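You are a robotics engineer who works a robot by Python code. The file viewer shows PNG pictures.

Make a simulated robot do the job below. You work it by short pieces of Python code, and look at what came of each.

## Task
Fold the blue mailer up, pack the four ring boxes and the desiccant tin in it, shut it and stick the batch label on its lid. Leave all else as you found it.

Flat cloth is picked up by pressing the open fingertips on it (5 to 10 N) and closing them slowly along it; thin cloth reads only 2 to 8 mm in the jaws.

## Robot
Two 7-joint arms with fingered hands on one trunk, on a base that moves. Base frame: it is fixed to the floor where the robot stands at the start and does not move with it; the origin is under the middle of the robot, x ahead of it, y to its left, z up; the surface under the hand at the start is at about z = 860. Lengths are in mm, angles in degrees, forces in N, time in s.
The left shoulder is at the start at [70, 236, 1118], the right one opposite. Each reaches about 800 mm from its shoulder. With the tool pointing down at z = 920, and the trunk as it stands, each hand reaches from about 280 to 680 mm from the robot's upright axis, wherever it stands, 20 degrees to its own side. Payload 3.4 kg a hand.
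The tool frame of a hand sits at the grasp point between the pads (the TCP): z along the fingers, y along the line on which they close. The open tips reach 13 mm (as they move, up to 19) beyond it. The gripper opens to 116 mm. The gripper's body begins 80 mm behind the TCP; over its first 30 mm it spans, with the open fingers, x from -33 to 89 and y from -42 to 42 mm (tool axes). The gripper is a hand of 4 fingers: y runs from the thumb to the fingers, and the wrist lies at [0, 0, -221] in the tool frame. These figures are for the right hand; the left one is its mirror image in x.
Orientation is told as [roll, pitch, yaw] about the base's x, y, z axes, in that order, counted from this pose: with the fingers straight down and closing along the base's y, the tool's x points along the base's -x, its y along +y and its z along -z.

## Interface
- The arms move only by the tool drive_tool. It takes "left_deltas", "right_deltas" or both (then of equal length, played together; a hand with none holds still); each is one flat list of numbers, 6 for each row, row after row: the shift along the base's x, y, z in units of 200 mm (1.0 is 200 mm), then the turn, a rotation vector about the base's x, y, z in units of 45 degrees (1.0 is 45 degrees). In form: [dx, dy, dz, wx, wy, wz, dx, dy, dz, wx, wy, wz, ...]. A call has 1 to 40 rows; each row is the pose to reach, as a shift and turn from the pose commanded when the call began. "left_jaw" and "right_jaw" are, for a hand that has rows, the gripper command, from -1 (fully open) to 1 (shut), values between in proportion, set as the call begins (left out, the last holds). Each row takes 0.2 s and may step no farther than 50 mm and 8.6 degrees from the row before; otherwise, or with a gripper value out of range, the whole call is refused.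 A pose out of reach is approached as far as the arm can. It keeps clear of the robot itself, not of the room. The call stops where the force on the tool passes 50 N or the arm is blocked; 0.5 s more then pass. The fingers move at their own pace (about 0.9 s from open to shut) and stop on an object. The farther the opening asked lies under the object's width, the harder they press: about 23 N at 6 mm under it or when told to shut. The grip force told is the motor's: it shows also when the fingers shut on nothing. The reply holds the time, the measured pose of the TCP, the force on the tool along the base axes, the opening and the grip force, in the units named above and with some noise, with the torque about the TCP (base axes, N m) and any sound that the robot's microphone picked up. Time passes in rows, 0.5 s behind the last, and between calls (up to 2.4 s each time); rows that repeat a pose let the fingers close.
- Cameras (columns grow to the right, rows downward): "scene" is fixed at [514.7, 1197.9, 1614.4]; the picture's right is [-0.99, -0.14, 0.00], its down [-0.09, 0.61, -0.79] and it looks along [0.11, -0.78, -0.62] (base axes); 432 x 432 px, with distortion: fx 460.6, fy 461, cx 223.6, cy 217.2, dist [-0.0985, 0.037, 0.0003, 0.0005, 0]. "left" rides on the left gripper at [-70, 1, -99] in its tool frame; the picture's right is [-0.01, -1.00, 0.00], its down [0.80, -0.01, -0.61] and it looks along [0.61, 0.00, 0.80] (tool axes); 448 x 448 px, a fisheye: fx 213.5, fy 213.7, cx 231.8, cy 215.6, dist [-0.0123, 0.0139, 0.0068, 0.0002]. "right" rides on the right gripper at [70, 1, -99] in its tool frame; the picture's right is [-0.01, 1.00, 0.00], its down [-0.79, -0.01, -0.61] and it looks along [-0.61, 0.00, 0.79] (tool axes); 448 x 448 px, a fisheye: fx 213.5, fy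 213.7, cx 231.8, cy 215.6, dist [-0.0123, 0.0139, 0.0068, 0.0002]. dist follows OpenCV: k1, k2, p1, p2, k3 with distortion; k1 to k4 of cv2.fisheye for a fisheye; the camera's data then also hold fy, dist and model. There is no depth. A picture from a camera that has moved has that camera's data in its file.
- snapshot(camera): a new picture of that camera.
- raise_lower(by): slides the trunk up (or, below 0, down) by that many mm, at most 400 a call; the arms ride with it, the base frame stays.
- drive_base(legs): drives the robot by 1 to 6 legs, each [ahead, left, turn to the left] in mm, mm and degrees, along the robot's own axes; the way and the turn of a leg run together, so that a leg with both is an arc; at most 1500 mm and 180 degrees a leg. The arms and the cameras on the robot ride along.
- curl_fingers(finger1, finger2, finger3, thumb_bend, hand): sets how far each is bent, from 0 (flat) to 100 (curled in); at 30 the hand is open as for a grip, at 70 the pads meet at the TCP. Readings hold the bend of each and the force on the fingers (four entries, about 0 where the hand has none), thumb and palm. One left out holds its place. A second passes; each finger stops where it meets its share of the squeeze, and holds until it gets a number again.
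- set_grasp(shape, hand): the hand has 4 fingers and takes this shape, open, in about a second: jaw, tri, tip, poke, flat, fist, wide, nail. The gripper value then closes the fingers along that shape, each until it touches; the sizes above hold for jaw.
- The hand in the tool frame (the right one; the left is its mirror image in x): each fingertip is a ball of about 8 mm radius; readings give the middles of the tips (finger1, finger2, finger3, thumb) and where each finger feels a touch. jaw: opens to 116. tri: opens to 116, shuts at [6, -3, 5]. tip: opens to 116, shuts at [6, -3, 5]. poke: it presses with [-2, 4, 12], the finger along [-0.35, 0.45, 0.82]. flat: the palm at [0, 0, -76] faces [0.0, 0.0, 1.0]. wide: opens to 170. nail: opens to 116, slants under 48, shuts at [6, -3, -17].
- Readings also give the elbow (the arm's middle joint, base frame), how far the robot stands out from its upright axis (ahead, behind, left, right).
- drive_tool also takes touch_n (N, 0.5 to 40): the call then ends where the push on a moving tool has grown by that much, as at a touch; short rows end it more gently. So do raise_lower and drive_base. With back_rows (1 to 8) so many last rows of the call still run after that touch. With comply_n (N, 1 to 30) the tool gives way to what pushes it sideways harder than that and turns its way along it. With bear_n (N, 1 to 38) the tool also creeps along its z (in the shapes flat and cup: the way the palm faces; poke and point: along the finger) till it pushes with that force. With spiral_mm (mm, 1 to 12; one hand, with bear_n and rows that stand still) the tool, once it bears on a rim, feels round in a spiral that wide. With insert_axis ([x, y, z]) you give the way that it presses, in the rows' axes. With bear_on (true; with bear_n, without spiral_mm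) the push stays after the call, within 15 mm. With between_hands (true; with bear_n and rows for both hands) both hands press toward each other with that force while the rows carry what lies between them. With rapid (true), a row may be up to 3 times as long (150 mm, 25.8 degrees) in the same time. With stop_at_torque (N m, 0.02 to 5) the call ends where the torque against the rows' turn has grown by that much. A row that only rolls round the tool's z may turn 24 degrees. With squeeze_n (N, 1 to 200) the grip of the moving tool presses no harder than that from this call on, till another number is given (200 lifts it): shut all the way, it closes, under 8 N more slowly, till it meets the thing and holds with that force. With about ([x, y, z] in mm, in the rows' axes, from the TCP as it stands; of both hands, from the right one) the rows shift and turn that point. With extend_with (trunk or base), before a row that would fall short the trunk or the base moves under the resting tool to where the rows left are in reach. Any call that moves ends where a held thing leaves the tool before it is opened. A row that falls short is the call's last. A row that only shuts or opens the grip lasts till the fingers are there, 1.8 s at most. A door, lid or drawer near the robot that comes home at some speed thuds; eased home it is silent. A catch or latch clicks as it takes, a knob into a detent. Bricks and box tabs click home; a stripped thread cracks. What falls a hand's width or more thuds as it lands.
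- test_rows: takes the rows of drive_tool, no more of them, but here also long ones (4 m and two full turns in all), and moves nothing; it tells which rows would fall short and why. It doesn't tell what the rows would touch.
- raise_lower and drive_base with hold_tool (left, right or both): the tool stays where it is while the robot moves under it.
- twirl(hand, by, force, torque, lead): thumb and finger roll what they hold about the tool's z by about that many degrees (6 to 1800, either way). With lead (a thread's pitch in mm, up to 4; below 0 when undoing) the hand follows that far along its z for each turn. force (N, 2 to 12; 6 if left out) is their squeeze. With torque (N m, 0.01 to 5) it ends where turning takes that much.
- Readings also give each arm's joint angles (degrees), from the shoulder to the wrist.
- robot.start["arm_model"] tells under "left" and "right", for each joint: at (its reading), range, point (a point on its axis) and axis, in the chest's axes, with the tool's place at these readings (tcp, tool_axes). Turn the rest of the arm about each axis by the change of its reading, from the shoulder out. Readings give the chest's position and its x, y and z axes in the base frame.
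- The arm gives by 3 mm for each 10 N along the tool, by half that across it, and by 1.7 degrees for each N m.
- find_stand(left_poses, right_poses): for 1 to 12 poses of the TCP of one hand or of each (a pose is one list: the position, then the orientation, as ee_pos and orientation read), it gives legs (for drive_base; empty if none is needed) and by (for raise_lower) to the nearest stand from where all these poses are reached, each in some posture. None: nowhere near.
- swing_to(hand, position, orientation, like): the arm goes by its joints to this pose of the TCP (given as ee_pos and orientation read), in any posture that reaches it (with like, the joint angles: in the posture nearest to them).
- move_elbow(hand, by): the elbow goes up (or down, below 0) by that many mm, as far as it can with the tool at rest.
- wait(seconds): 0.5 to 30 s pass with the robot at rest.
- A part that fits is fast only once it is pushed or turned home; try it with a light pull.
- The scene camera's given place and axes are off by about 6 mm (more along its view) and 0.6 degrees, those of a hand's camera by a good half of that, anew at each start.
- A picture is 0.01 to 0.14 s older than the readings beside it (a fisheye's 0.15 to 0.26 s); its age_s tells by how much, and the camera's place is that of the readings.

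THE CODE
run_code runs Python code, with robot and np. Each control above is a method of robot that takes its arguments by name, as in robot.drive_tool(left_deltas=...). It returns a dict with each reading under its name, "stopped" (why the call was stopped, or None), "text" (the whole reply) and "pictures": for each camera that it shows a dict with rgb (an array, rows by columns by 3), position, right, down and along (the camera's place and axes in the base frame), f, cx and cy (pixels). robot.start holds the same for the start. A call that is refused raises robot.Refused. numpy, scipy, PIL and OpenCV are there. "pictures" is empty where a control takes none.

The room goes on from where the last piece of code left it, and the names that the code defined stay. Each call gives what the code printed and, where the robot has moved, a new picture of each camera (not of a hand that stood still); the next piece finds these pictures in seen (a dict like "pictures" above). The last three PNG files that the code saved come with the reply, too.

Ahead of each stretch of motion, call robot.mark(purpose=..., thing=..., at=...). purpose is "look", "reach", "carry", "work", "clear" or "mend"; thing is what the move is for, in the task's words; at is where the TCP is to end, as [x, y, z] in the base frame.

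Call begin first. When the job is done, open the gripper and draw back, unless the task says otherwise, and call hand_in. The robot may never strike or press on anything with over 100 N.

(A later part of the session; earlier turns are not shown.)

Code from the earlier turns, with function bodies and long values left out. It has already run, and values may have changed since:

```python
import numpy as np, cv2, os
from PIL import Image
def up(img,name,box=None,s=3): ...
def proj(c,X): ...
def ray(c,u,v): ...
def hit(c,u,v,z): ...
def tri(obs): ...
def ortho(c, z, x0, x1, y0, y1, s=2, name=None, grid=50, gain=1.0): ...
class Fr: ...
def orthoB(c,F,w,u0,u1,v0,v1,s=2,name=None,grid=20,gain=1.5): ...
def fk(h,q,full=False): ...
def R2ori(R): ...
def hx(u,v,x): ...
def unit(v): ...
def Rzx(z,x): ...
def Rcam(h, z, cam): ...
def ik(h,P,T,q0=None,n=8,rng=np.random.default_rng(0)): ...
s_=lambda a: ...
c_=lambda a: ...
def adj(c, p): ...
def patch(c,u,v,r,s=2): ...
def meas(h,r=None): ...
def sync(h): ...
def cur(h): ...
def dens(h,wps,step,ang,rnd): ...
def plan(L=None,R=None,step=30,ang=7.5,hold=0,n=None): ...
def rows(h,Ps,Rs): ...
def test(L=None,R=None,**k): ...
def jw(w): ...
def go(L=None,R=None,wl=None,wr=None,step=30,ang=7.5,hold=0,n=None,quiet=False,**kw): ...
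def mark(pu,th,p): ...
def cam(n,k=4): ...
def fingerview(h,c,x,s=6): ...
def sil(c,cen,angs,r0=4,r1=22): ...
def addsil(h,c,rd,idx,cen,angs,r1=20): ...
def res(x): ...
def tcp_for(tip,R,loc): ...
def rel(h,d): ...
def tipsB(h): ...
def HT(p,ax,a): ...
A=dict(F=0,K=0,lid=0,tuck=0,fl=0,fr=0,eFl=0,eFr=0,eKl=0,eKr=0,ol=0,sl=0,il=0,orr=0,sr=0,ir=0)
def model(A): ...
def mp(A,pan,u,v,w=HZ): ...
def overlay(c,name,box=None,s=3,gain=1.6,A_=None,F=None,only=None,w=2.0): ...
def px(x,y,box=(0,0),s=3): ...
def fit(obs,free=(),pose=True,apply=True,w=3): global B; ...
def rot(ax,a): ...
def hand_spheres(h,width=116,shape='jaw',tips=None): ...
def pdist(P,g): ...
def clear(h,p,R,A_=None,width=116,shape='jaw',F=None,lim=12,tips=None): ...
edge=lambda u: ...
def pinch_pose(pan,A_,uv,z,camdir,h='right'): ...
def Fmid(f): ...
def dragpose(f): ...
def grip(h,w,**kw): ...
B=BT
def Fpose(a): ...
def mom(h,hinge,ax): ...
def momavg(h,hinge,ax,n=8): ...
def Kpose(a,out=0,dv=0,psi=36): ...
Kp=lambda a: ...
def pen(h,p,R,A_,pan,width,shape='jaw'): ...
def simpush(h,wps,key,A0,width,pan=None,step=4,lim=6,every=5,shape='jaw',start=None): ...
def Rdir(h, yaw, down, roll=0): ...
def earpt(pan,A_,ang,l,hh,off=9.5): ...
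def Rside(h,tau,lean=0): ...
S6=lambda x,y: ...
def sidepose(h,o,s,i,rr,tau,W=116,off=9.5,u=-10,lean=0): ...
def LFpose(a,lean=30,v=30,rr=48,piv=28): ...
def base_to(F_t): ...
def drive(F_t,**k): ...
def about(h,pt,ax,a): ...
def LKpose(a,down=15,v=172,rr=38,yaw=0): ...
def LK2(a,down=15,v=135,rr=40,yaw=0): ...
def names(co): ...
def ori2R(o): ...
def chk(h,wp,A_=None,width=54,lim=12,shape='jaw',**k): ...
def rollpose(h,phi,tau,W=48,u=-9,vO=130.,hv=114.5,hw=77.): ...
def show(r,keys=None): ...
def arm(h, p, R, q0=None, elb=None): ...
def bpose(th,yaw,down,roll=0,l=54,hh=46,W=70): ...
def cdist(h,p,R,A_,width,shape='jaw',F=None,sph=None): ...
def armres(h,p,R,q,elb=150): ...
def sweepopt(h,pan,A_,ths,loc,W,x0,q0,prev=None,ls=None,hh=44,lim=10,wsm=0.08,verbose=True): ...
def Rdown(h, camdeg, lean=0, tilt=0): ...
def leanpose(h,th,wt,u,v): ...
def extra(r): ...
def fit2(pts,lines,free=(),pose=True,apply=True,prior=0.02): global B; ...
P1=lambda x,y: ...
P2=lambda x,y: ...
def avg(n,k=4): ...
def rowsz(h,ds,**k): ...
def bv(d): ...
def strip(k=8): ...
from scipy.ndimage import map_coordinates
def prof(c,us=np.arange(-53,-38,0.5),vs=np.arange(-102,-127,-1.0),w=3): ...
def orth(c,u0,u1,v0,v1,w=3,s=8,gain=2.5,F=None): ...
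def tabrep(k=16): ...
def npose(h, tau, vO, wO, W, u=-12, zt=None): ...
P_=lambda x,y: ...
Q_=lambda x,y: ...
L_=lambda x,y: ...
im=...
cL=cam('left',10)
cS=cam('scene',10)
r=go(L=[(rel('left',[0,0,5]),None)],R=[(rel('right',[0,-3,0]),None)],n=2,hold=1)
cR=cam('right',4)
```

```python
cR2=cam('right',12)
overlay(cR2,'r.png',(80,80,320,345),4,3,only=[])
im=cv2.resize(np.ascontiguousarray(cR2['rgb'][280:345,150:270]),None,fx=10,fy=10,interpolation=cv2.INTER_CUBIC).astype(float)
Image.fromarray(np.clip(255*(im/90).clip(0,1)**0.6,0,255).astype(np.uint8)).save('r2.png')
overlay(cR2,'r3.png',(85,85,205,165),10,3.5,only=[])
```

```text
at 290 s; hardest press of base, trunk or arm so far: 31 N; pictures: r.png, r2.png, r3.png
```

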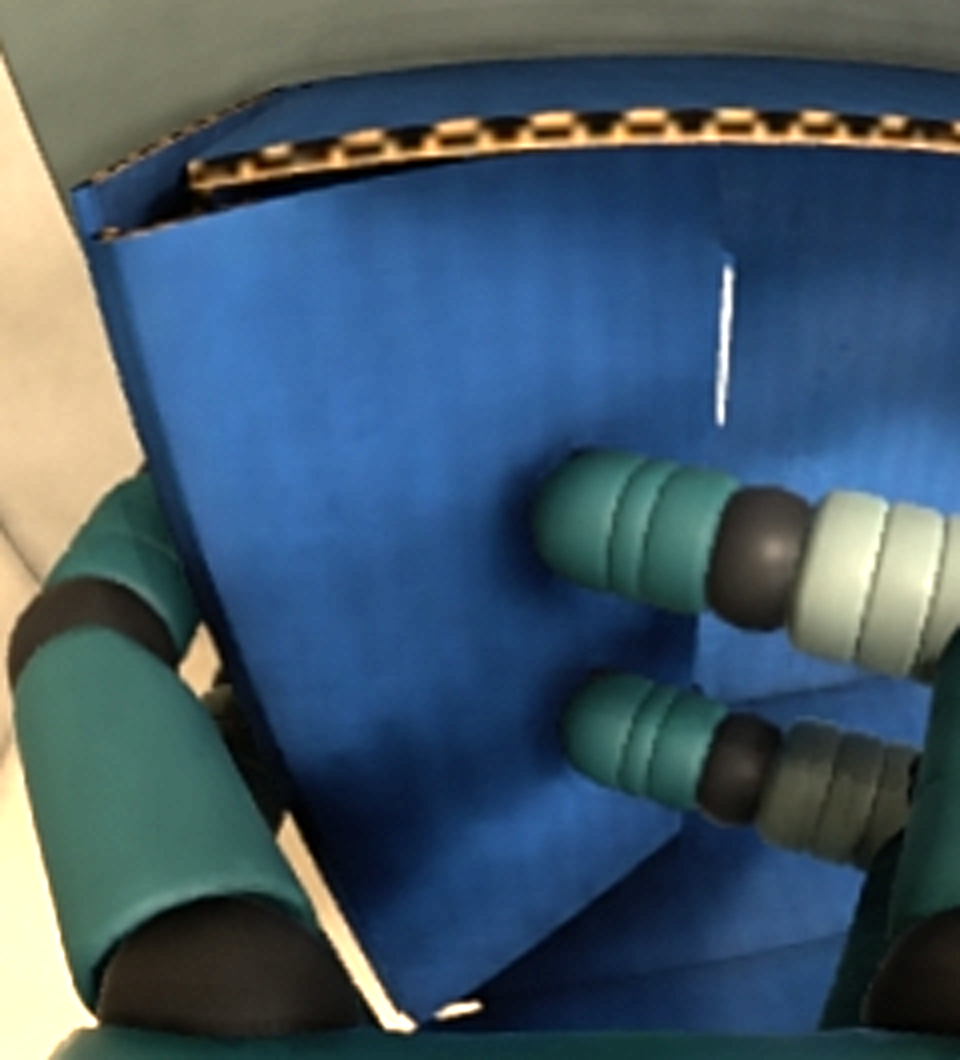

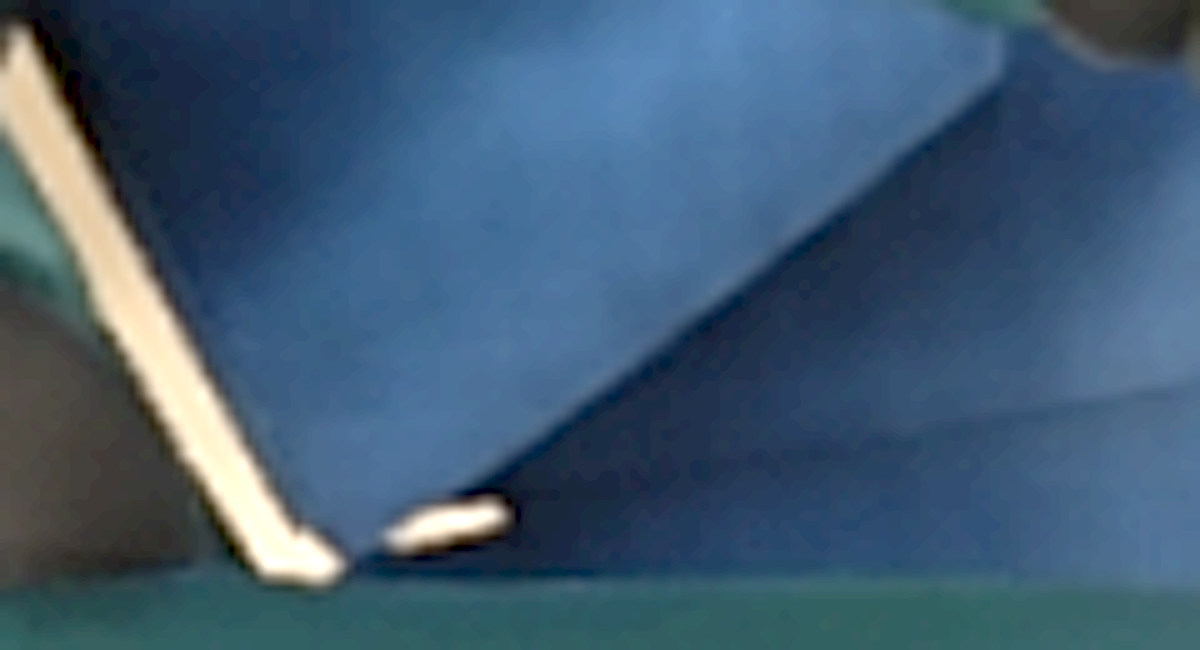

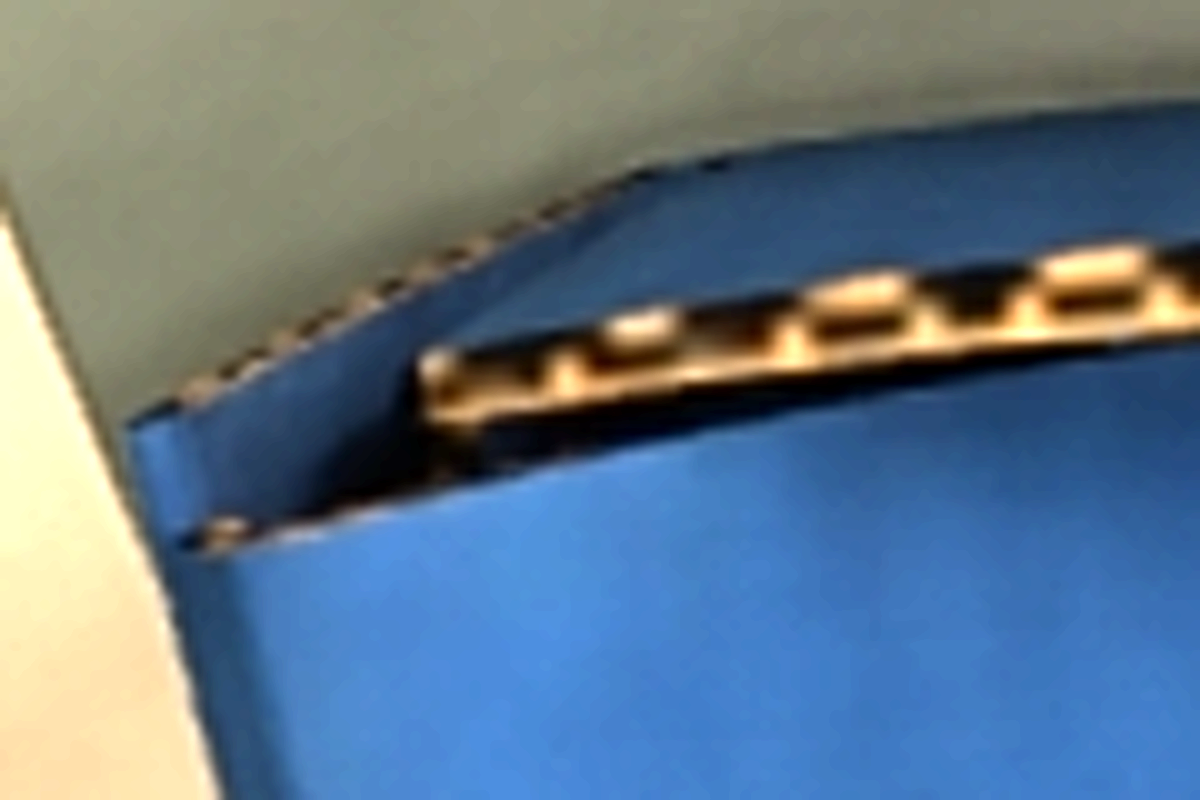

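```python
print(tipsB('left'))
p,R=cur('left'); tp=tipsB('left'); piv=tp[[1,2]].mean(0); Rr=rot([0,-1,0],5.5)
p2=piv+Rr@(p-piv)+[0,2,-2]; print(p,p2)
r=go(L=[(p2,Rr@R)],R=[(rel('right',[0,4,0]),None)],n=3,hold=1)
print(tipsB('left'));print(tipsB('right'),r['right_fingertips'])
cR=cam('right',5); overlay(cR,'r.png',(80,80,320,345),4,3,only=[])
```

```text
[[ 17.2 120.9  25.7]
 [-19.9 115.7  13.8]
 [-18.5 101.7  13.8]
 [ 17.1 106.8  25.3]]
[ -1.82215614 109.11877785  23.3839024 ] [ -2.82073662 111.11877785  23.00537254]
  off left 2.5 0.1
  off right 3.0 0.2
t 291.6 stopped: None
L box [ -2.1 111.   26.1] z [ 0.39  0.02 -0.92] x [-0.92 -0.04 -0.39] F [0.  3.8 3. ] T [ 0.03  0.37 -0.02] w 0.0 g 11.5 ff [11.4, 14.8, 11.8, 0.0, 10.9, 0.1] q [82, 53, -82, 127, -114, 87, -19] elb [-231.  377.  206.]
R box [-12.8 -71.9  49.4] z [ 0.    0.15 -0.99] x [-1.  0. -0.] F [ 0.4 -4.6 -0.1] T [ 0.01 -0.04  0.  ] w 60.3 g 2.8 ff [0.0, 0.4, 2.4, 0.0, 2.2, 0.0] q [86, 29, -79, 104, 91, -91, -10] elb [-100. -396.  219.]
  >> left_touch: [[-19.5, 5.2, 5.4], [19.9, 3.3, 6.4], [17.9, -3.2, 5.1], [-17.5, 2.0, 2.7]]
  >> right_touch: [-, [-23.4, -5.3, -11.4], [-19.2, -47.6, 5.3], [19.0, -47.7, -15.1]]
[[ 16.6 122.4  30. ]
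 [-19.3 117.2  14.9]
 [-17.9 103.2  15. ]
 [ 16.6 108.3  29.5]]
[[ -32.1  -76.5   67.7]
 [   6.2  -75.3   67.8]
 [   6.3 -125.2   36.4]
 [ -31.6 -126.6   35.9]] [[19.3, -1.8, -18.8], [-19.0, -0.6, -18.7], [-19.1, -54.6, 4.9], [18.8, -56.1, 5.2]]
at 292 s; hardest press of base, trunk or arm so far: 31 N; pictures: scene, right, left, r.png
```

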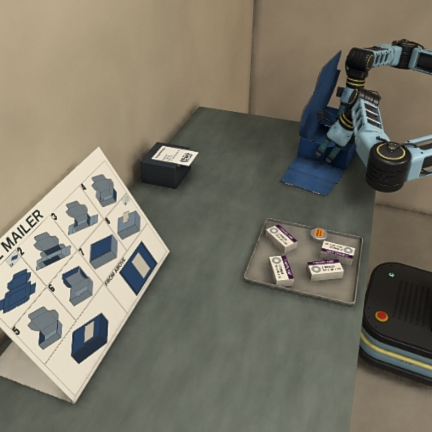

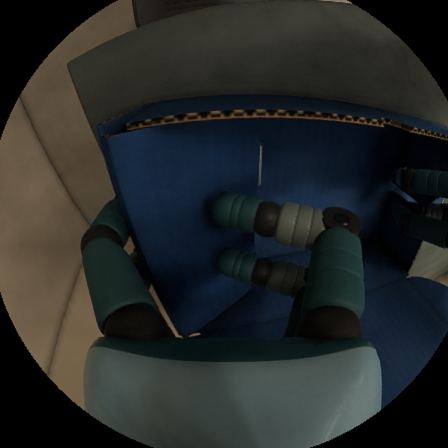

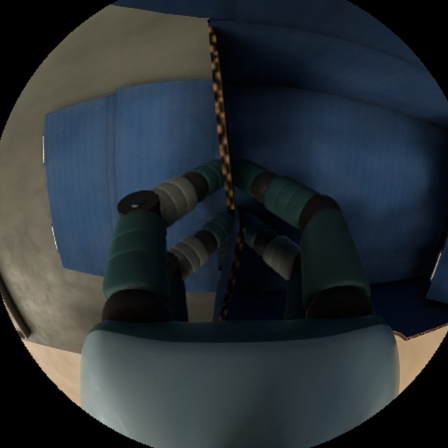

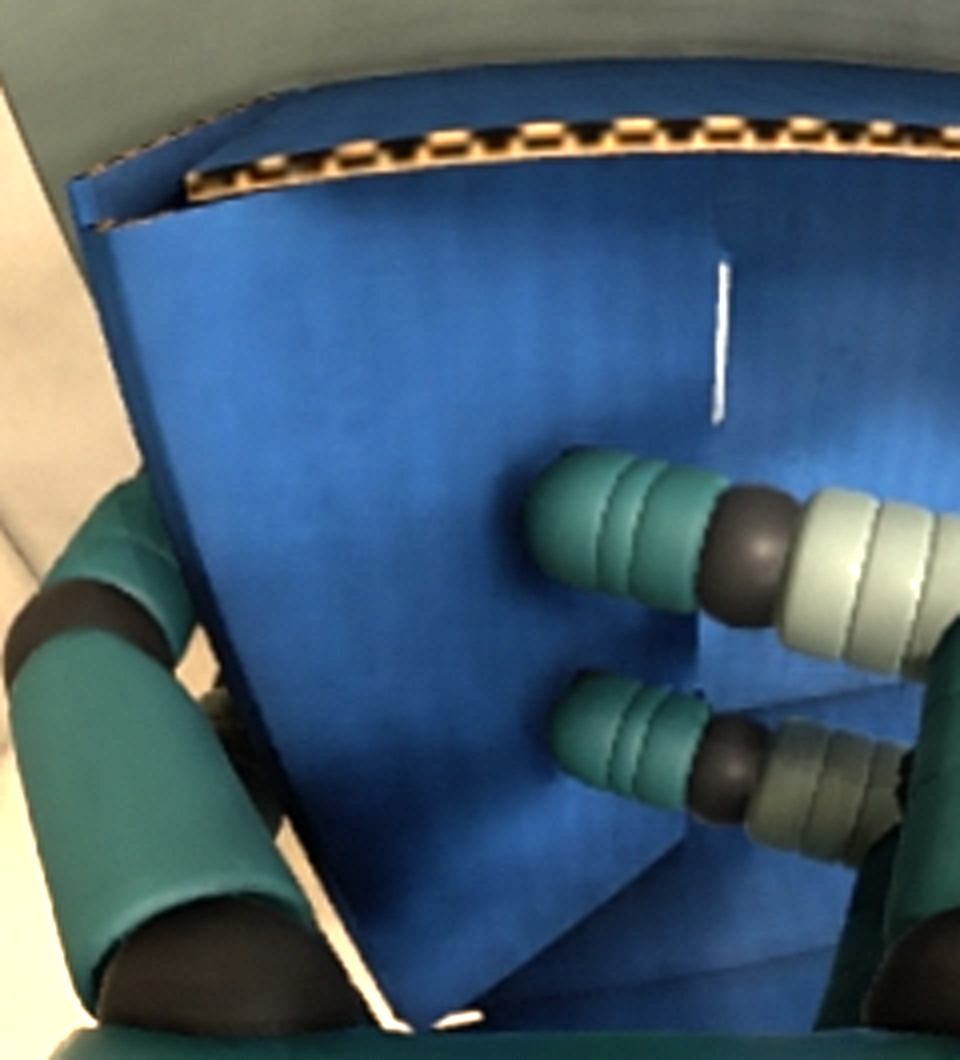

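```python
p,R=cur('left'); tp=tipsB('left'); piv=tp[[1,2]].mean(0); Rr=rot([0,-1,0],-4.5)
p2=piv+Rr@(p-piv)+[0,0,3]; print(p,p2)
r=go(L=[(p2,Rr@R)],wl=0,squeeze_n=1,n=2,hold=2)
print(tipsB('left'));print(tipsB('right'),r['right_fingertips'])
cR=cam('right',5); overlay(cR,'r.png',(80,80,320,345),4,3,only=[])
```

```text
[ -1.97972251 110.41060678  25.27824656] [ -1.22061239 110.41060678  26.94239608]
t 293.0 stopped: None
L box [ -1.8 109.9  26.8] z [ 0.33  0.01 -0.94] x [-0.94 -0.04 -0.33] F [-0.6  0.5  0.8] T [-0.03  0.01  0.01] w 0.0 g 1.1 ff [2.3, 1.1, 0.9, 0.0, 2.0, 0.0] q [83, 51, -81, 123, -110, 88, -22] elb [-224.  372.  213.]
R box [-12.6 -73.1  49.7] z [-0.01  0.16 -0.99] x [-1.   -0.    0.01] F [ 0.4 -1.3 -0.1] T [ 0.    0.02 -0.02] w 57.2 g 3.1 ff [0.3, 0.6, 1.4, 0.1, 0.9, 0.0] q [86, 30, -79, 104, 91, -91, -11] elb [ -99. -397.  218.]
  >> left_touch: [[-20.1, 4.1, 5.9], [19.3, 1.8, 3.9], [17.3, -1.3, 4.8], [-17.9, 1.4, 4.8]]
  >> right_touch: [[13.2, -7.6, -11.1], [-22.8, -5.2, -11.7], [-18.9, -46.6, 5.5], [19.1, -47.0, 6.6]]
[[ 17.6 121.8  28.2]
 [-19.4 118.   15.5]
 [-18.4 100.7  15.4]
 [ 17.6 106.1  28.6]]
[[ -31.4  -79.7   68.6]
 [   6.5  -78.6   68.7]
 [   6.6 -124.5   37. ]
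 [ -30.2 -125.5   36.8]] [[19.0, -3.5, -19.6], [-18.9, -2.4, -19.7], [-19.1, -52.7, 4.4], [17.7, -53.7, 4.6]]
at 293 s; hardest press of base, trunk or arm so far: 31 N; pictures: scene, left, r.png
```

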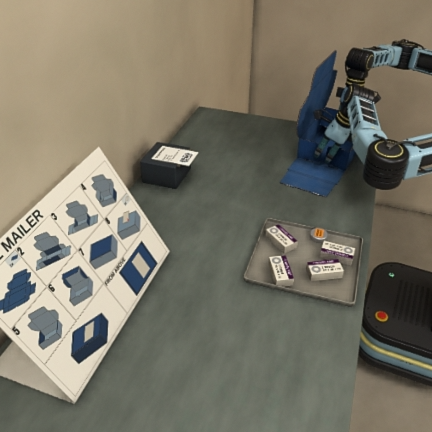

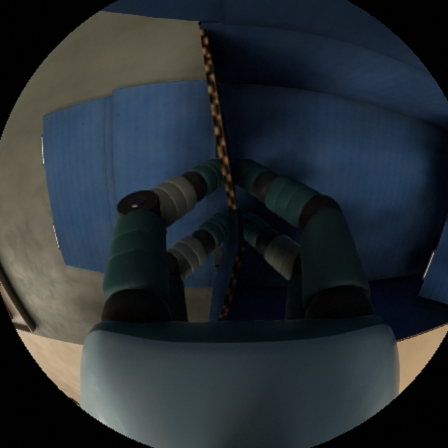

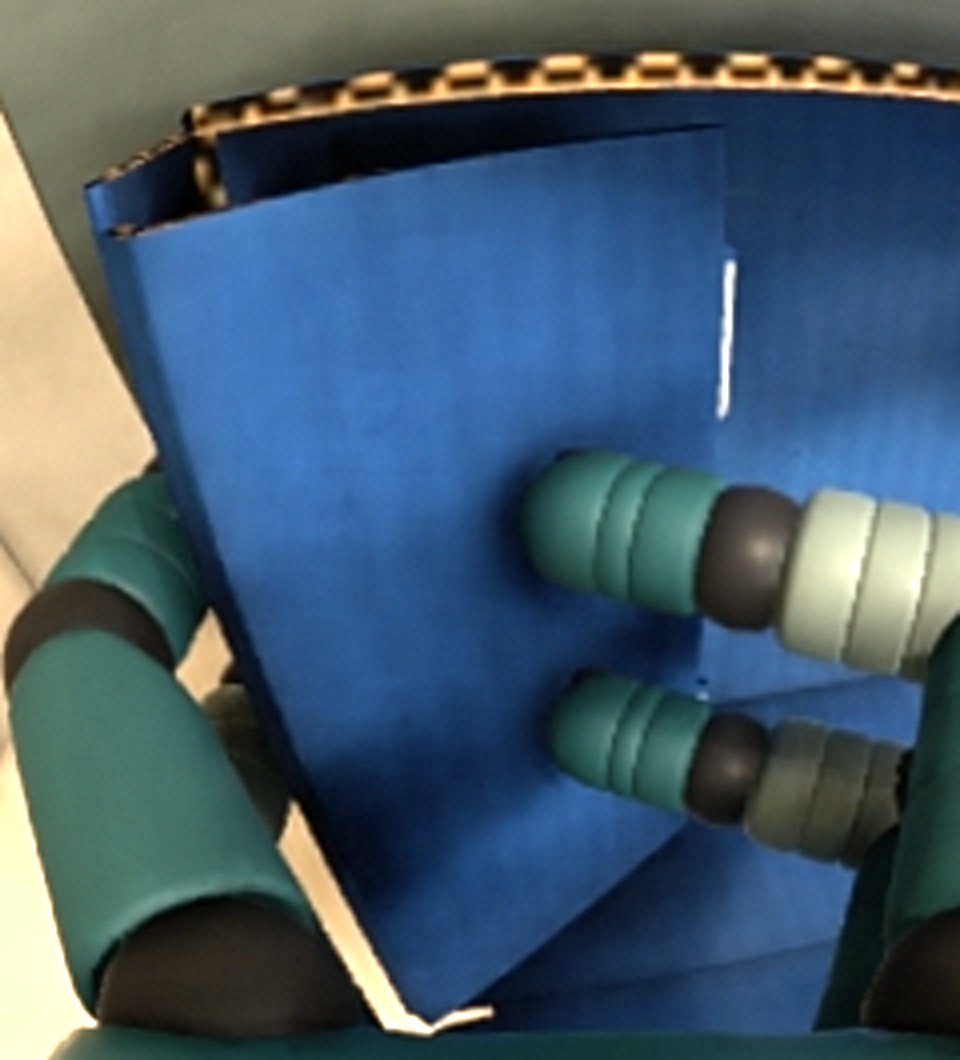

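```python
r=go(R=[(np.array([-13,-72,46.5]),Rside('right',4))],n=2,hold=1)
print(tipsB('left'));print(tipsB('right'),r['right_fingertips'])
cR=cam('right',8); overlay(cR,'r.png',(80,70,320,345),4,3,only=[])
```

```text
off right 2.6 0.5
t 294.6 stopped: None
L box [ -1.9 110.   26.6] z [ 0.33  0.01 -0.94] x [-0.94 -0.04 -0.33] F [0.9 1.  0.9] T [ 0.02 -0.    0.01] w 0.0 g 0.6 ff [1.9, 0.8, 0.6, 0.0, 1.7, 0.0] q [83, 51, -81, 123, -110, 88, -21] elb [-224.  372.  213.]
R box [-14.1 -73.8  48. ] z [-0.    0.08 -1.  ] x [-1. -0.  0.] F [-0.9 -0.6 -0.6] T [0.02 0.01 0.02] w 54.7 g 3.1 ff [0.0, 0.9, 1.3, 0.0, 0.5, 0.0] q [88, 26, -80, 102, 90, -94, -10] elb [ -95. -380.  224.]
  >> left_touch: [[-20.5, 4.0, 5.7], [20.4, 1.7, 3.1], [17.4, -1.7, 2.9], [-18.3, 1.0, 4.2]]
  >> right_touch: [-, [-21.7, -7.2, -11.1], [-19.1, -43.7, 4.9], [18.8, -43.6, 5.1]]
[[ 17.5 121.9  28. ]
 [-19.4 118.   15.3]
 [-18.1 100.8  16.6]
 [ 17.2 104.8  28.6]]
[[ -32.6  -77.8   66.6]
 [   4.8  -77.7   67.4]
 [   5.1 -124.7   38.7]
 [ -31.6 -125.6   39.3]] [[18.5, -2.4, -18.8], [-18.9, -2.4, -19.7], [-19.1, -51.5, 5.2], [17.6, -52.2, 4.6]]
at 295 s; hardest press of base, trunk or arm so far: 31 N; pictures: scene, right, r.png
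```

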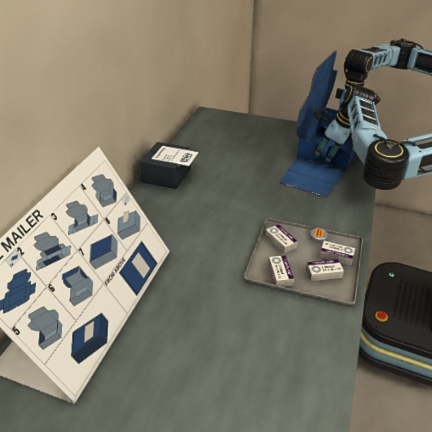

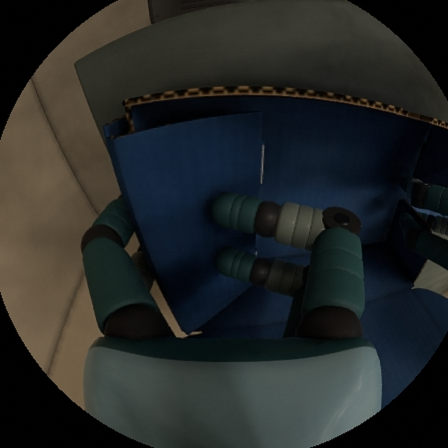

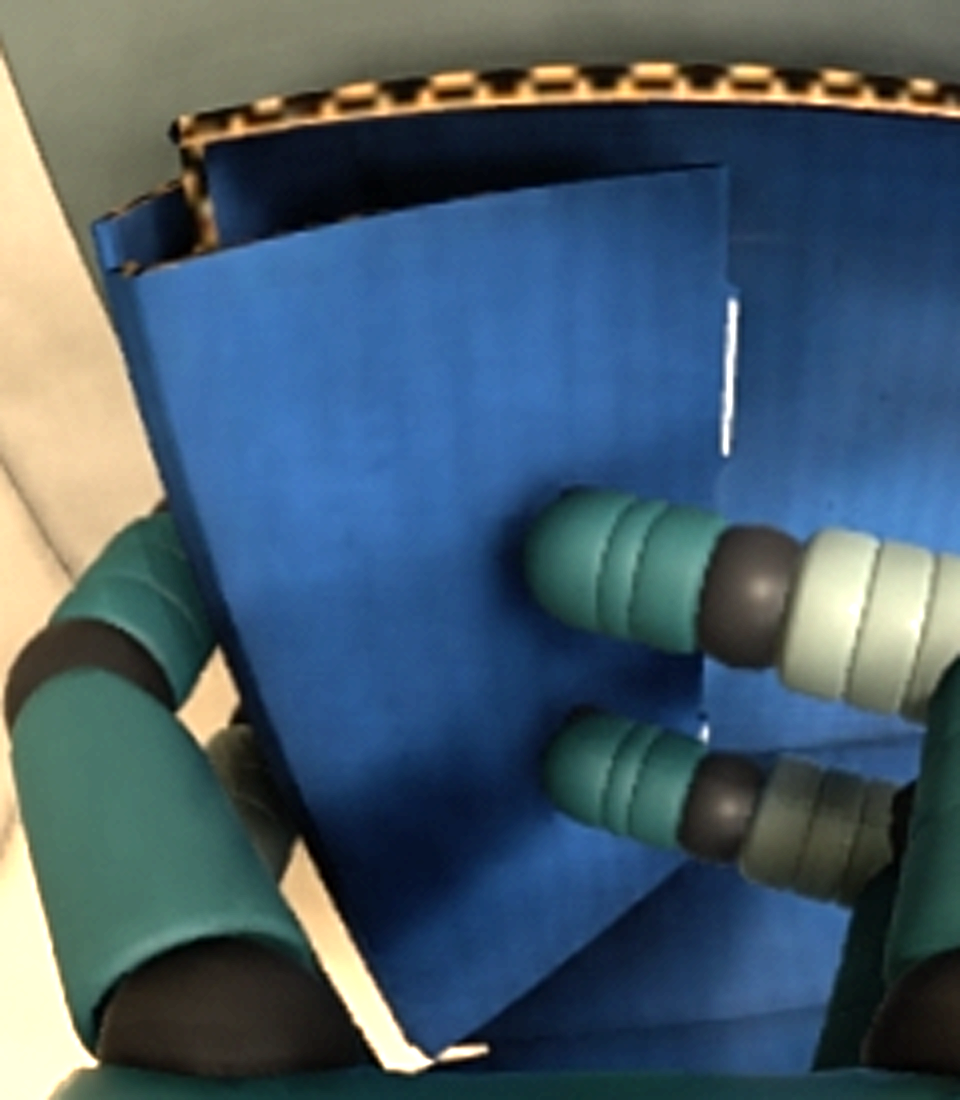

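```python
def edgeobs(c,pn,p1,p2,n=5,rad=10,f0=0.1,f1=0.9,mode='blue'):
    T,_=model(A); P=lambda p: B.w((T[pn]@[p[0],p[1],p[2] if len(p)>2 else 3,1])[:3])
    a,b=P(p1),P(p2); out=[]; im=c['rgb'].astype(float)
    ch=(im[...,2]-im[...,0])/(im.sum(2)+15) if mode=='blue' else np.log(im.sum(2)+15)
    ch=cv2.GaussianBlur(ch,(0,0),0.8)
    for f in np.linspace(f0,f1,n):
        q=proj(c,a+(b-a)*f); q2=proj(c,a+(b-a)*(f+0.02)); t=(q2-q).ravel(); t/=np.linalg.norm(t); q=q.ravel(); nr=np.array([-t[1],t[0]])
        s=np.arange(-rad,rad+.01,.25); pr=np.mean([map_coordinates(ch,[q[1]+s*nr[1]+k*t[1],q[0]+s*nr[0]+k*t[0]],order=1) for k in (-2,-1,0,1,2)],0)
        g=np.abs(np.gradient(pr)); i=g.argmax()
        if 1<i<len(s)-2: out.append(tuple(q+s[i]*nr))
    return (c,pn,p1,p2,out)
def fitL(c,rad=14,extra_=[],free=()):
    for rd in (rad,4):
        ls=[edgeobs(c,'il',(72,272,3),(-72,272,3),5,rd,0.42,0.58),edgeobs(c,'il',(72,272,3),(-72,272,3),2,rd,0.03,0.08),edgeobs(c,'il',(72,272,3),(74.5,200.5,3),4,rd,0.25,0.8),edgeobs(c,'ol',(78,194,3),(78,120.5,3),4,rd,0.2,0.6),edgeobs(c,'il',(-72,272,3),(-74.5,200.5,3),2,rd,0.2,0.4)]
        fit2([],ls+extra_,free=free)
cL=cam('left',8); fitL(cL,20); print(B.o,B.a)
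overlay(cL,'l.png',None,2.5,2,w=3); print(tipsB('left'),tipsB('right'))
```

```text
fit [0.7 6.9 0.8] {} res [ 0.1  0.2  0.3  0.1  0.2 -1.  -0.   0.5  0.3  0.5  0.4 -0.2 -0.1 -0.4  0.  -0.7 -0.6]
fit [0.2 0.3 0.1] {} res [ 0.1  0.1  0.1  0.1 -0.2  0.   0.   0.2  0.4  0.5  0.2 -0.2 -0.2  0.1  0.1 -1.  -0.7]
[ 328.80878038 -149.56300576  860.        ] -20.61525370479906
[[ 18.4 114.4  28. ]
 [-18.6 111.1  15.3]
 [-17.5  93.9  16.6]
 [ 17.8  97.4  28.6]] [[ -34.7  -84.5   66.6]
 [   2.7  -85.    67.4]
 [   2.3 -132.    38.7]
 [ -34.4 -132.3   39.3]]
at 295 s; hardest press of base, trunk or arm so far: 31 N; pictures: l.png
```

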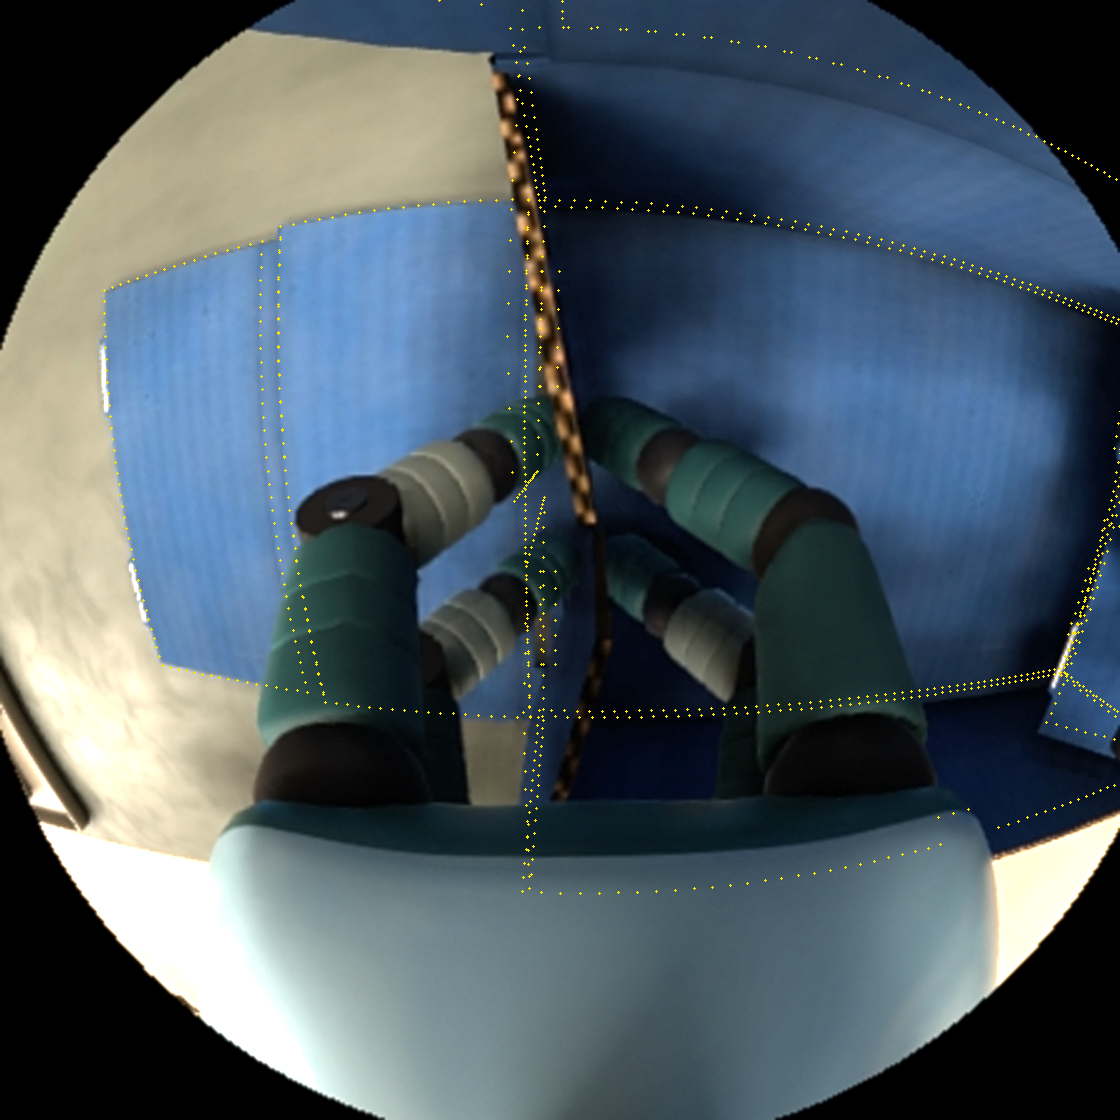

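```python
Q_=lambda x,y: px(x,y,(0,0),2.5); P_=lambda x,y: px(x,y,(80,70),4)
ls=[edgeobs(cL,'il',(72,272,3),(-72,272,3),5,4,0.42,0.58),edgeobs(cL,'il',(72,272,3),(74.5,200.5,3),4,4,0.25,0.8),edgeobs(cL,'ol',(78,194,3),(78,120.5,3),4,4,0.2,0.6),edgeobs(cL,'il',(-72,272,3),(-74.5,200.5,3),2,4,0.2,0.4),
(cL,'K',(150.5,-100,3),(150.5,100,3),[Q_(600,61),Q_(700,71),Q_(800,93),Q_(900,125)]),(cL,'F',(-150.5,-100,0),(-150.5,100,0),[Q_(1000,858),Q_(1100,818)]),
(cR,'F',(-150.5,-117.5,0),(-150.5,-20,0),[P_(360,84),P_(560,66),P_(760,65)])]
pts=[(cR,'orr',(-78,-194,0),P_(92,226)),(cR,'F',(-150.5,-117.5,0),P_(180,120)),(cR,'ir',(-74.5,-200.5,0),P_(135,275)),(cR,'ir',(-72,-272,0),P_(725,166)),(cR,'ir',(74.5,-200.5,0),P_(435,1058)),(cL,'ir',(-72,-272,0),Q_(1039,733))]
fit2(pts,ls,free=('orr','sr','ir','F','K')); print(B.o,B.a)
overlay(cR,'r.png',None,2.5,3,w=1.5)
```

```text
fit [-2.4  0.3 -0.7] {'orr': 85.7, 'sr': 42.5, 'ir': 87.5, 'F': 83.9, 'K': 89.2} res [ 0.9  0.9 -0.5 -1.2 -0.2 -0.2  0.3 -0.1 -3.  -3.8 -0.3 -0.6 -0.1 -0.1 -0.2 -0.2 -0.3  0.8  0.7  0.8  0.4 -0.5 -0.7 -0.6 -0.8 -0.4 -0.3  1.1  0.7 -0.7 -2.  -2.1 -1.2  0.1 -0.1 -0.5]
[ 326.68648924 -148.447003    860.        ] -21.2981925831851
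at 295 s; hardest press of base, trunk or arm so far: 31 N; pictures: r.png
```

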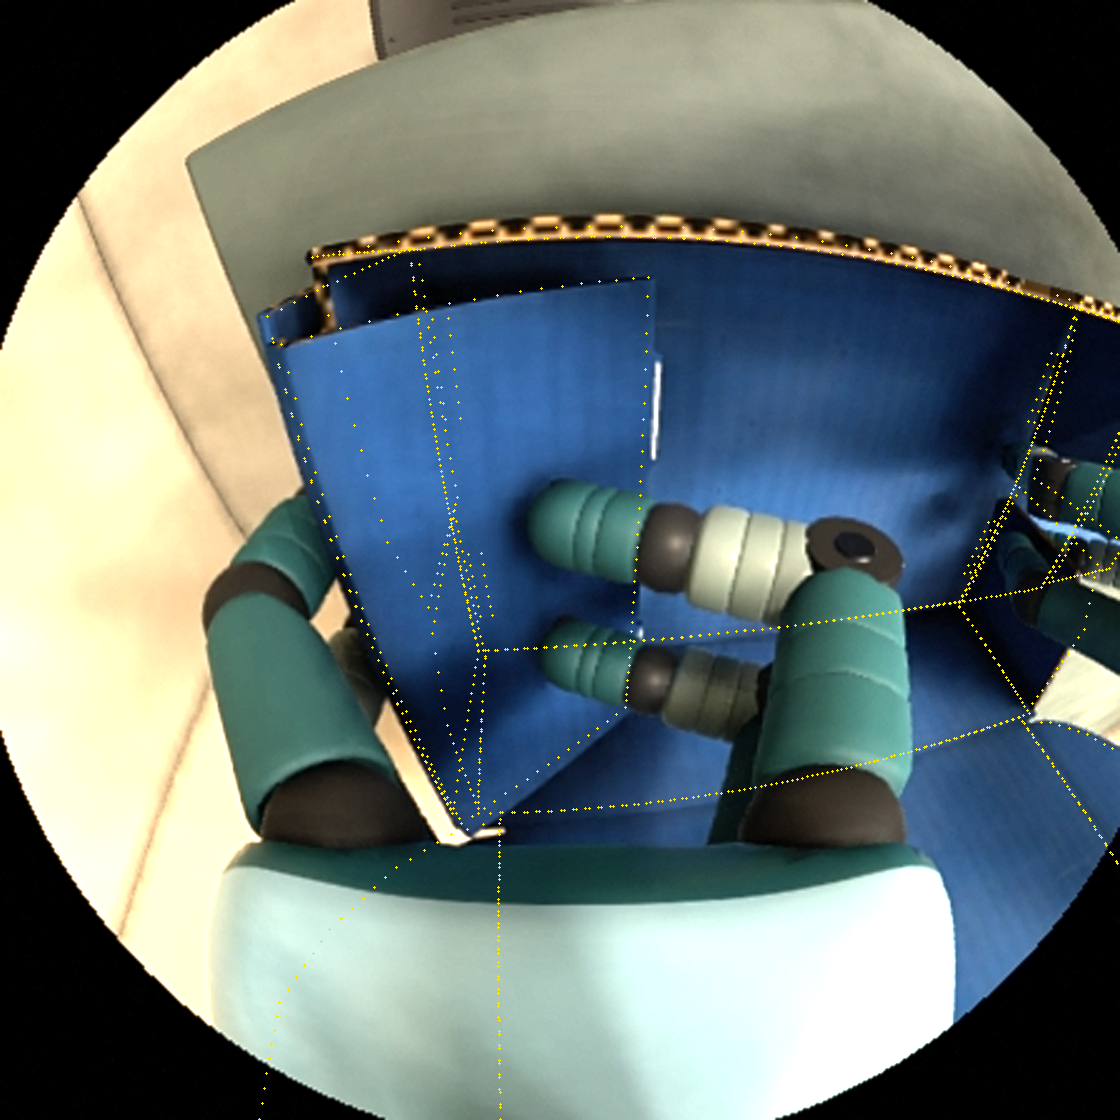

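```python
p,R=cur('left'); tp=tipsB('left'); piv=tp[[0,3]].mean(0); Rr=rot([0,-1,0],7)
p2=piv+Rr@(p-piv)+[0,12,-2]; print(p,p2)
mark('work','front wall of the blue mailer',p2)
r=go(L=[(p+[0,5,0],R),(p2,Rr@R)],wl=0,squeeze_n=12,step=4,ang=3,hold=1)
print(tipsB('left'));print(tipsB('right'),r['right_fingertips'])
cR=cam('right',6); overlay(cR,'r.png',(80,70,320,345),4,3,only=[])
```

```text
[  0.4267611  102.79488417  26.89967726] [  0.73772308 114.79488417  22.61613929]
t 296.0 stopped: None
L box [ -1.2 113.2  24. ] z [ 0.44  0.01 -0.9 ] x [-0.9  -0.03 -0.44] F [ 0.  -0.6  7.9] T [-0.02  0.15  0.04] w 0.0 g 12.0 ff [12.5, 11.4, 12.6, 0.0, 12.4, 0.1] q [81, 56, -82, 129, -118, 85, -20] elb [-240.  379.  205.]
R box [-12.8 -81.5  48.1] z [-0.    0.08 -1.  ] x [-1.  0.  0.] F [-0.1 -1.3 -0.3] T [ 0.04 -0.    0.01] w 53.8 g 2.4 ff [0.0, 0.8, 1.4, 0.0, 0.5, 0.0] q [88, 26, -80, 102, 90, -94, -10] elb [ -95. -391.  224.]
  >> left_touch: [[-19.1, 4.3, 4.8], [18.6, 2.3, 4.2], [19.0, -3.0, 5.8], [-18.4, 0.6, 4.1]]
  >> right_touch: [-, [-19.5, -6.2, -10.0], [-18.1, -42.8, 4.7], [19.0, -43.8, 4.4]]
[[ 17.2 123.1  27.4]
 [-17.8 118.8  12.1]
 [-16.6 105.7  12.1]
 [ 16.9 109.6  28.6]]
[[ -31.2  -85.3   66.7]
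 [   6.2  -85.4   67.5]
 [   5.5 -130.5   39.3]
 [ -31.  -132.5   37.9]] [[18.5, -2.4, -18.8], [-18.9, -2.4, -19.7], [-18.3, -49.6, 4.9], [18.2, -51.7, 6.2]]
at 296 s; hardest press of base, trunk or arm so far: 31 N; pictures: scene, left, r.png
```

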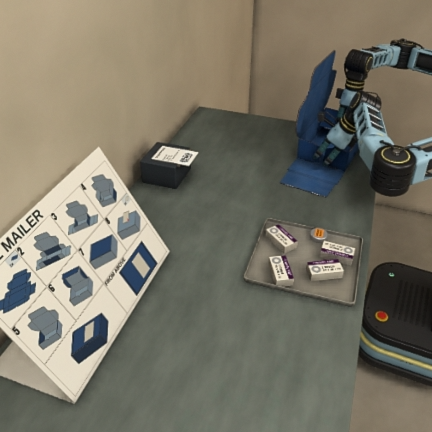

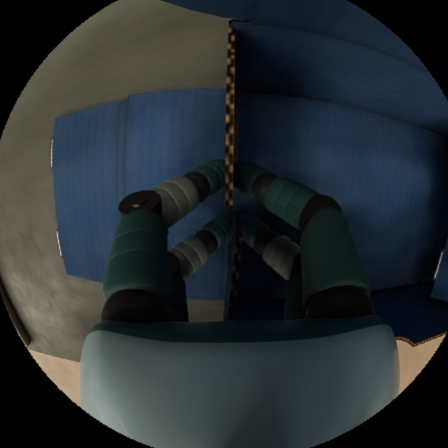

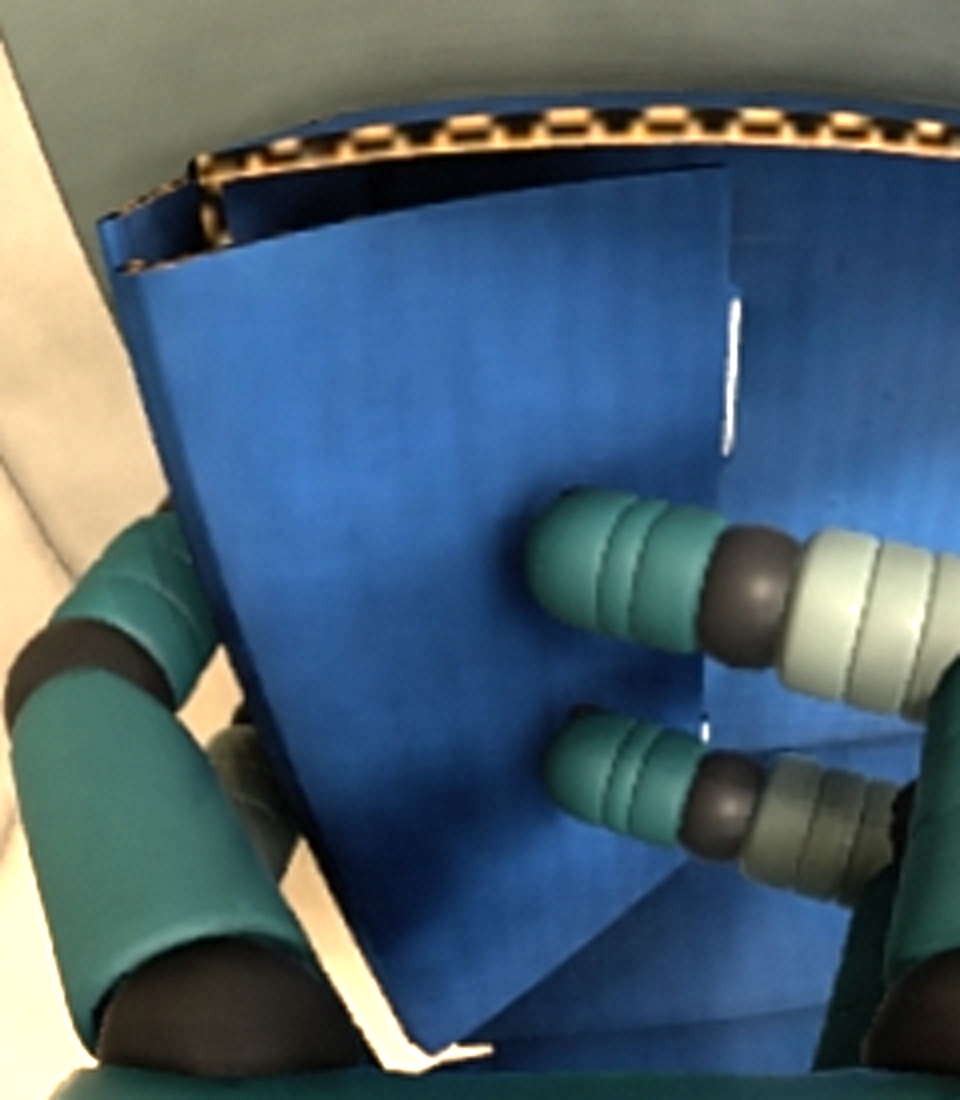

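```python
mark('work','right inner wall of the blue mailer',[-12,-114,10])
r=go(R=[(np.array([-12.5,-78,44]),Rside('right',3)),(np.array([-12.5,-80,36]),Rside('right',0))],wr=0,squeeze_n=8,step=3.5,hold=1)
print(tipsB('right'),r['right_fingertips'])
cR=cam('right',6); overlay(cR,'r.png',(80,70,320,345),4,3,only=[])
```

```text
t 297.2 stopped: None
L box [ -1.3 113.5  23.9] z [ 0.44  0.02 -0.9 ] x [-0.9  -0.03 -0.44] F [0.6 2.1 7.6] T [0.05 0.12 0.  ] w 0.0 g 11.8 ff [12.6, 12.8, 11.3, 0.0, 12.2, 0.1] q [81, 56, -82, 129, -118, 85, -20] elb [-240.  379.  205.]
R box [-12.5 -81.8  38.4] z [ 0.   -0.01 -1.  ] x [-1. -0. -0.] F [-0.3 -6.   5.3] T [-0.22 -0.04  0.  ] w 46.1 g 8.2 ff [0.0, 1.2, 4.1, 0.1, 3.1, 0.0] q [89, 23, -84, 100, 90, -96, -9] elb [ -91. -375.  231.]
  >> left_touch: [[-18.6, 4.4, 4.8], [20.0, 2.8, 4.6], [18.0, -2.8, 4.7], [-18.7, 1.5, 4.6]]
  >> right_touch: [-, [-19.7, -10.4, -12.3], [-19.1, -37.7, 5.0], [18.6, -38.3, 5.0]]
[[ -32.1  -87.5   60.8]
 [   6.4  -87.2   58.8]
 [   6.3 -125.6   33.4]
 [ -30.  -125.5   34.2]] [[19.5, -5.8, -22.4], [-19.0, -5.7, -20.3], [-18.7, -43.8, 5.4], [17.6, -43.6, 4.5]]
at 297 s; hardest press of base, trunk or arm so far: 31 N; pictures: scene, right, r.png
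```

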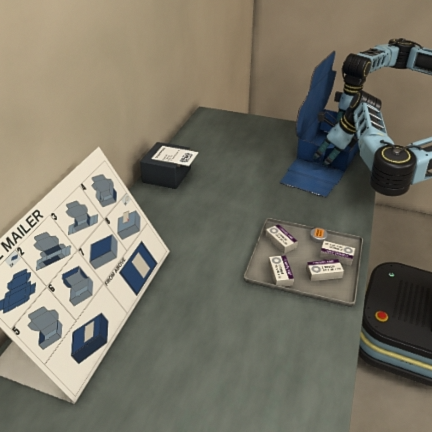

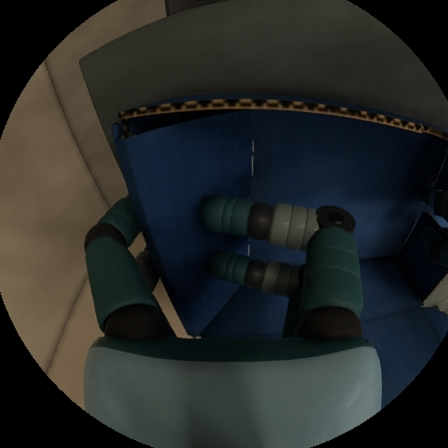

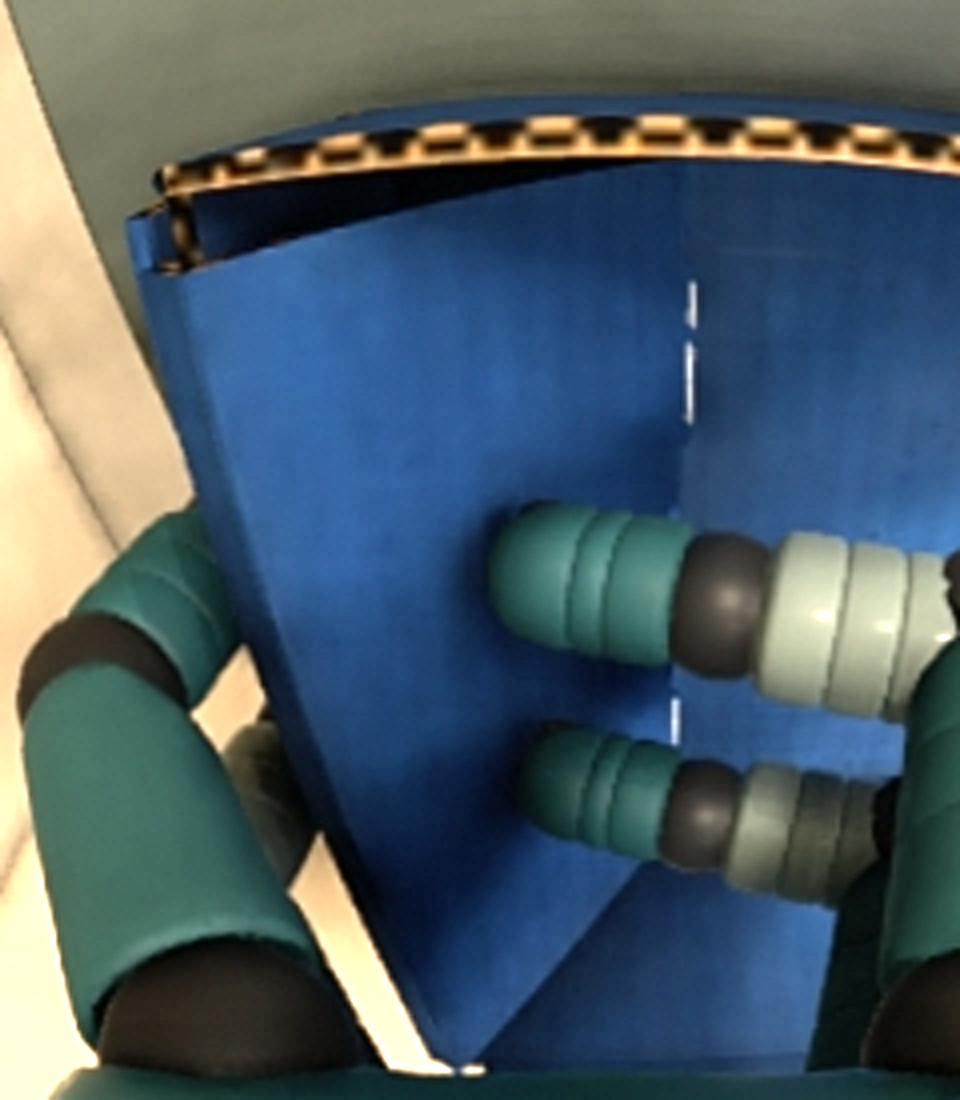

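```python
B=Fr(*B.w([0,4.5,0])[:2],B.a); A.update(orr=90,F=87)
r=go(R=[(np.array([-12.5,-92,27]),Rside('right',0)),(np.array([-12.5,-101,19]),Rside('right',0))],step=3,hold=1)
print(tipsB('right'),r['right_fingertips'])
cR=cam('right',6); overlay(cR,'r.png',(80,70,320,345),4,3,only=[])
```

```text
t 299.2 stopped: stopped in row 8 (right hand): the held thing left the tool; the commanded pose is now the measured one
L box [ -0.9 109.6  25.9] z [ 0.44  0.01 -0.9 ] x [-0.9  -0.03 -0.44] F [-0.4  0.2  3. ] T [-0.    0.06  0.01] w 0.0 g 12.2 ff [13.2, 10.4, 10.4, 0.0, 12.9, 0.0] q [81, 56, -82, 129, -118, 85, -20] elb [-240.  374.  205.]
R box [-11.9 -95.9  22. ] z [ 0.   -0.01 -1.  ] x [-1. -0. -0.] F [-0.1 -1.5 -0.2] T [-0.01  0.04 -0.04] w 42.8 g 8.0 ff [0.8, 0.3, 2.0, 0.0, 0.0, 0.1] q [87, 26, -85, 102, 88, -95, -10] elb [ -92. -390.  221.]
  >> left_touch: [[-19.3, 3.9, 5.6], [18.9, 1.7, 4.3], [17.8, -1.9, 4.1], [-17.8, 1.0, 2.7]]
  >> right_touch: [[18.7, -12.9, -19.9], [-19.3, -13.8, -20.1], [-19.3, -29.2, 5.5], -]
[[ -31.4 -101.6   44.4]
 [   7.3 -101.5   44.5]
 [   7.3 -131.2   16.6]
 [ -30.4 -134.3   18.1]] [[19.5, -5.8, -22.4], [-19.2, -5.7, -22.4], [-19.1, -35.3, 5.6], [18.6, -38.3, 4.1]]
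at 300 s; hardest press of base, trunk or arm so far: 31 N; pictures: scene, right, r.png
```

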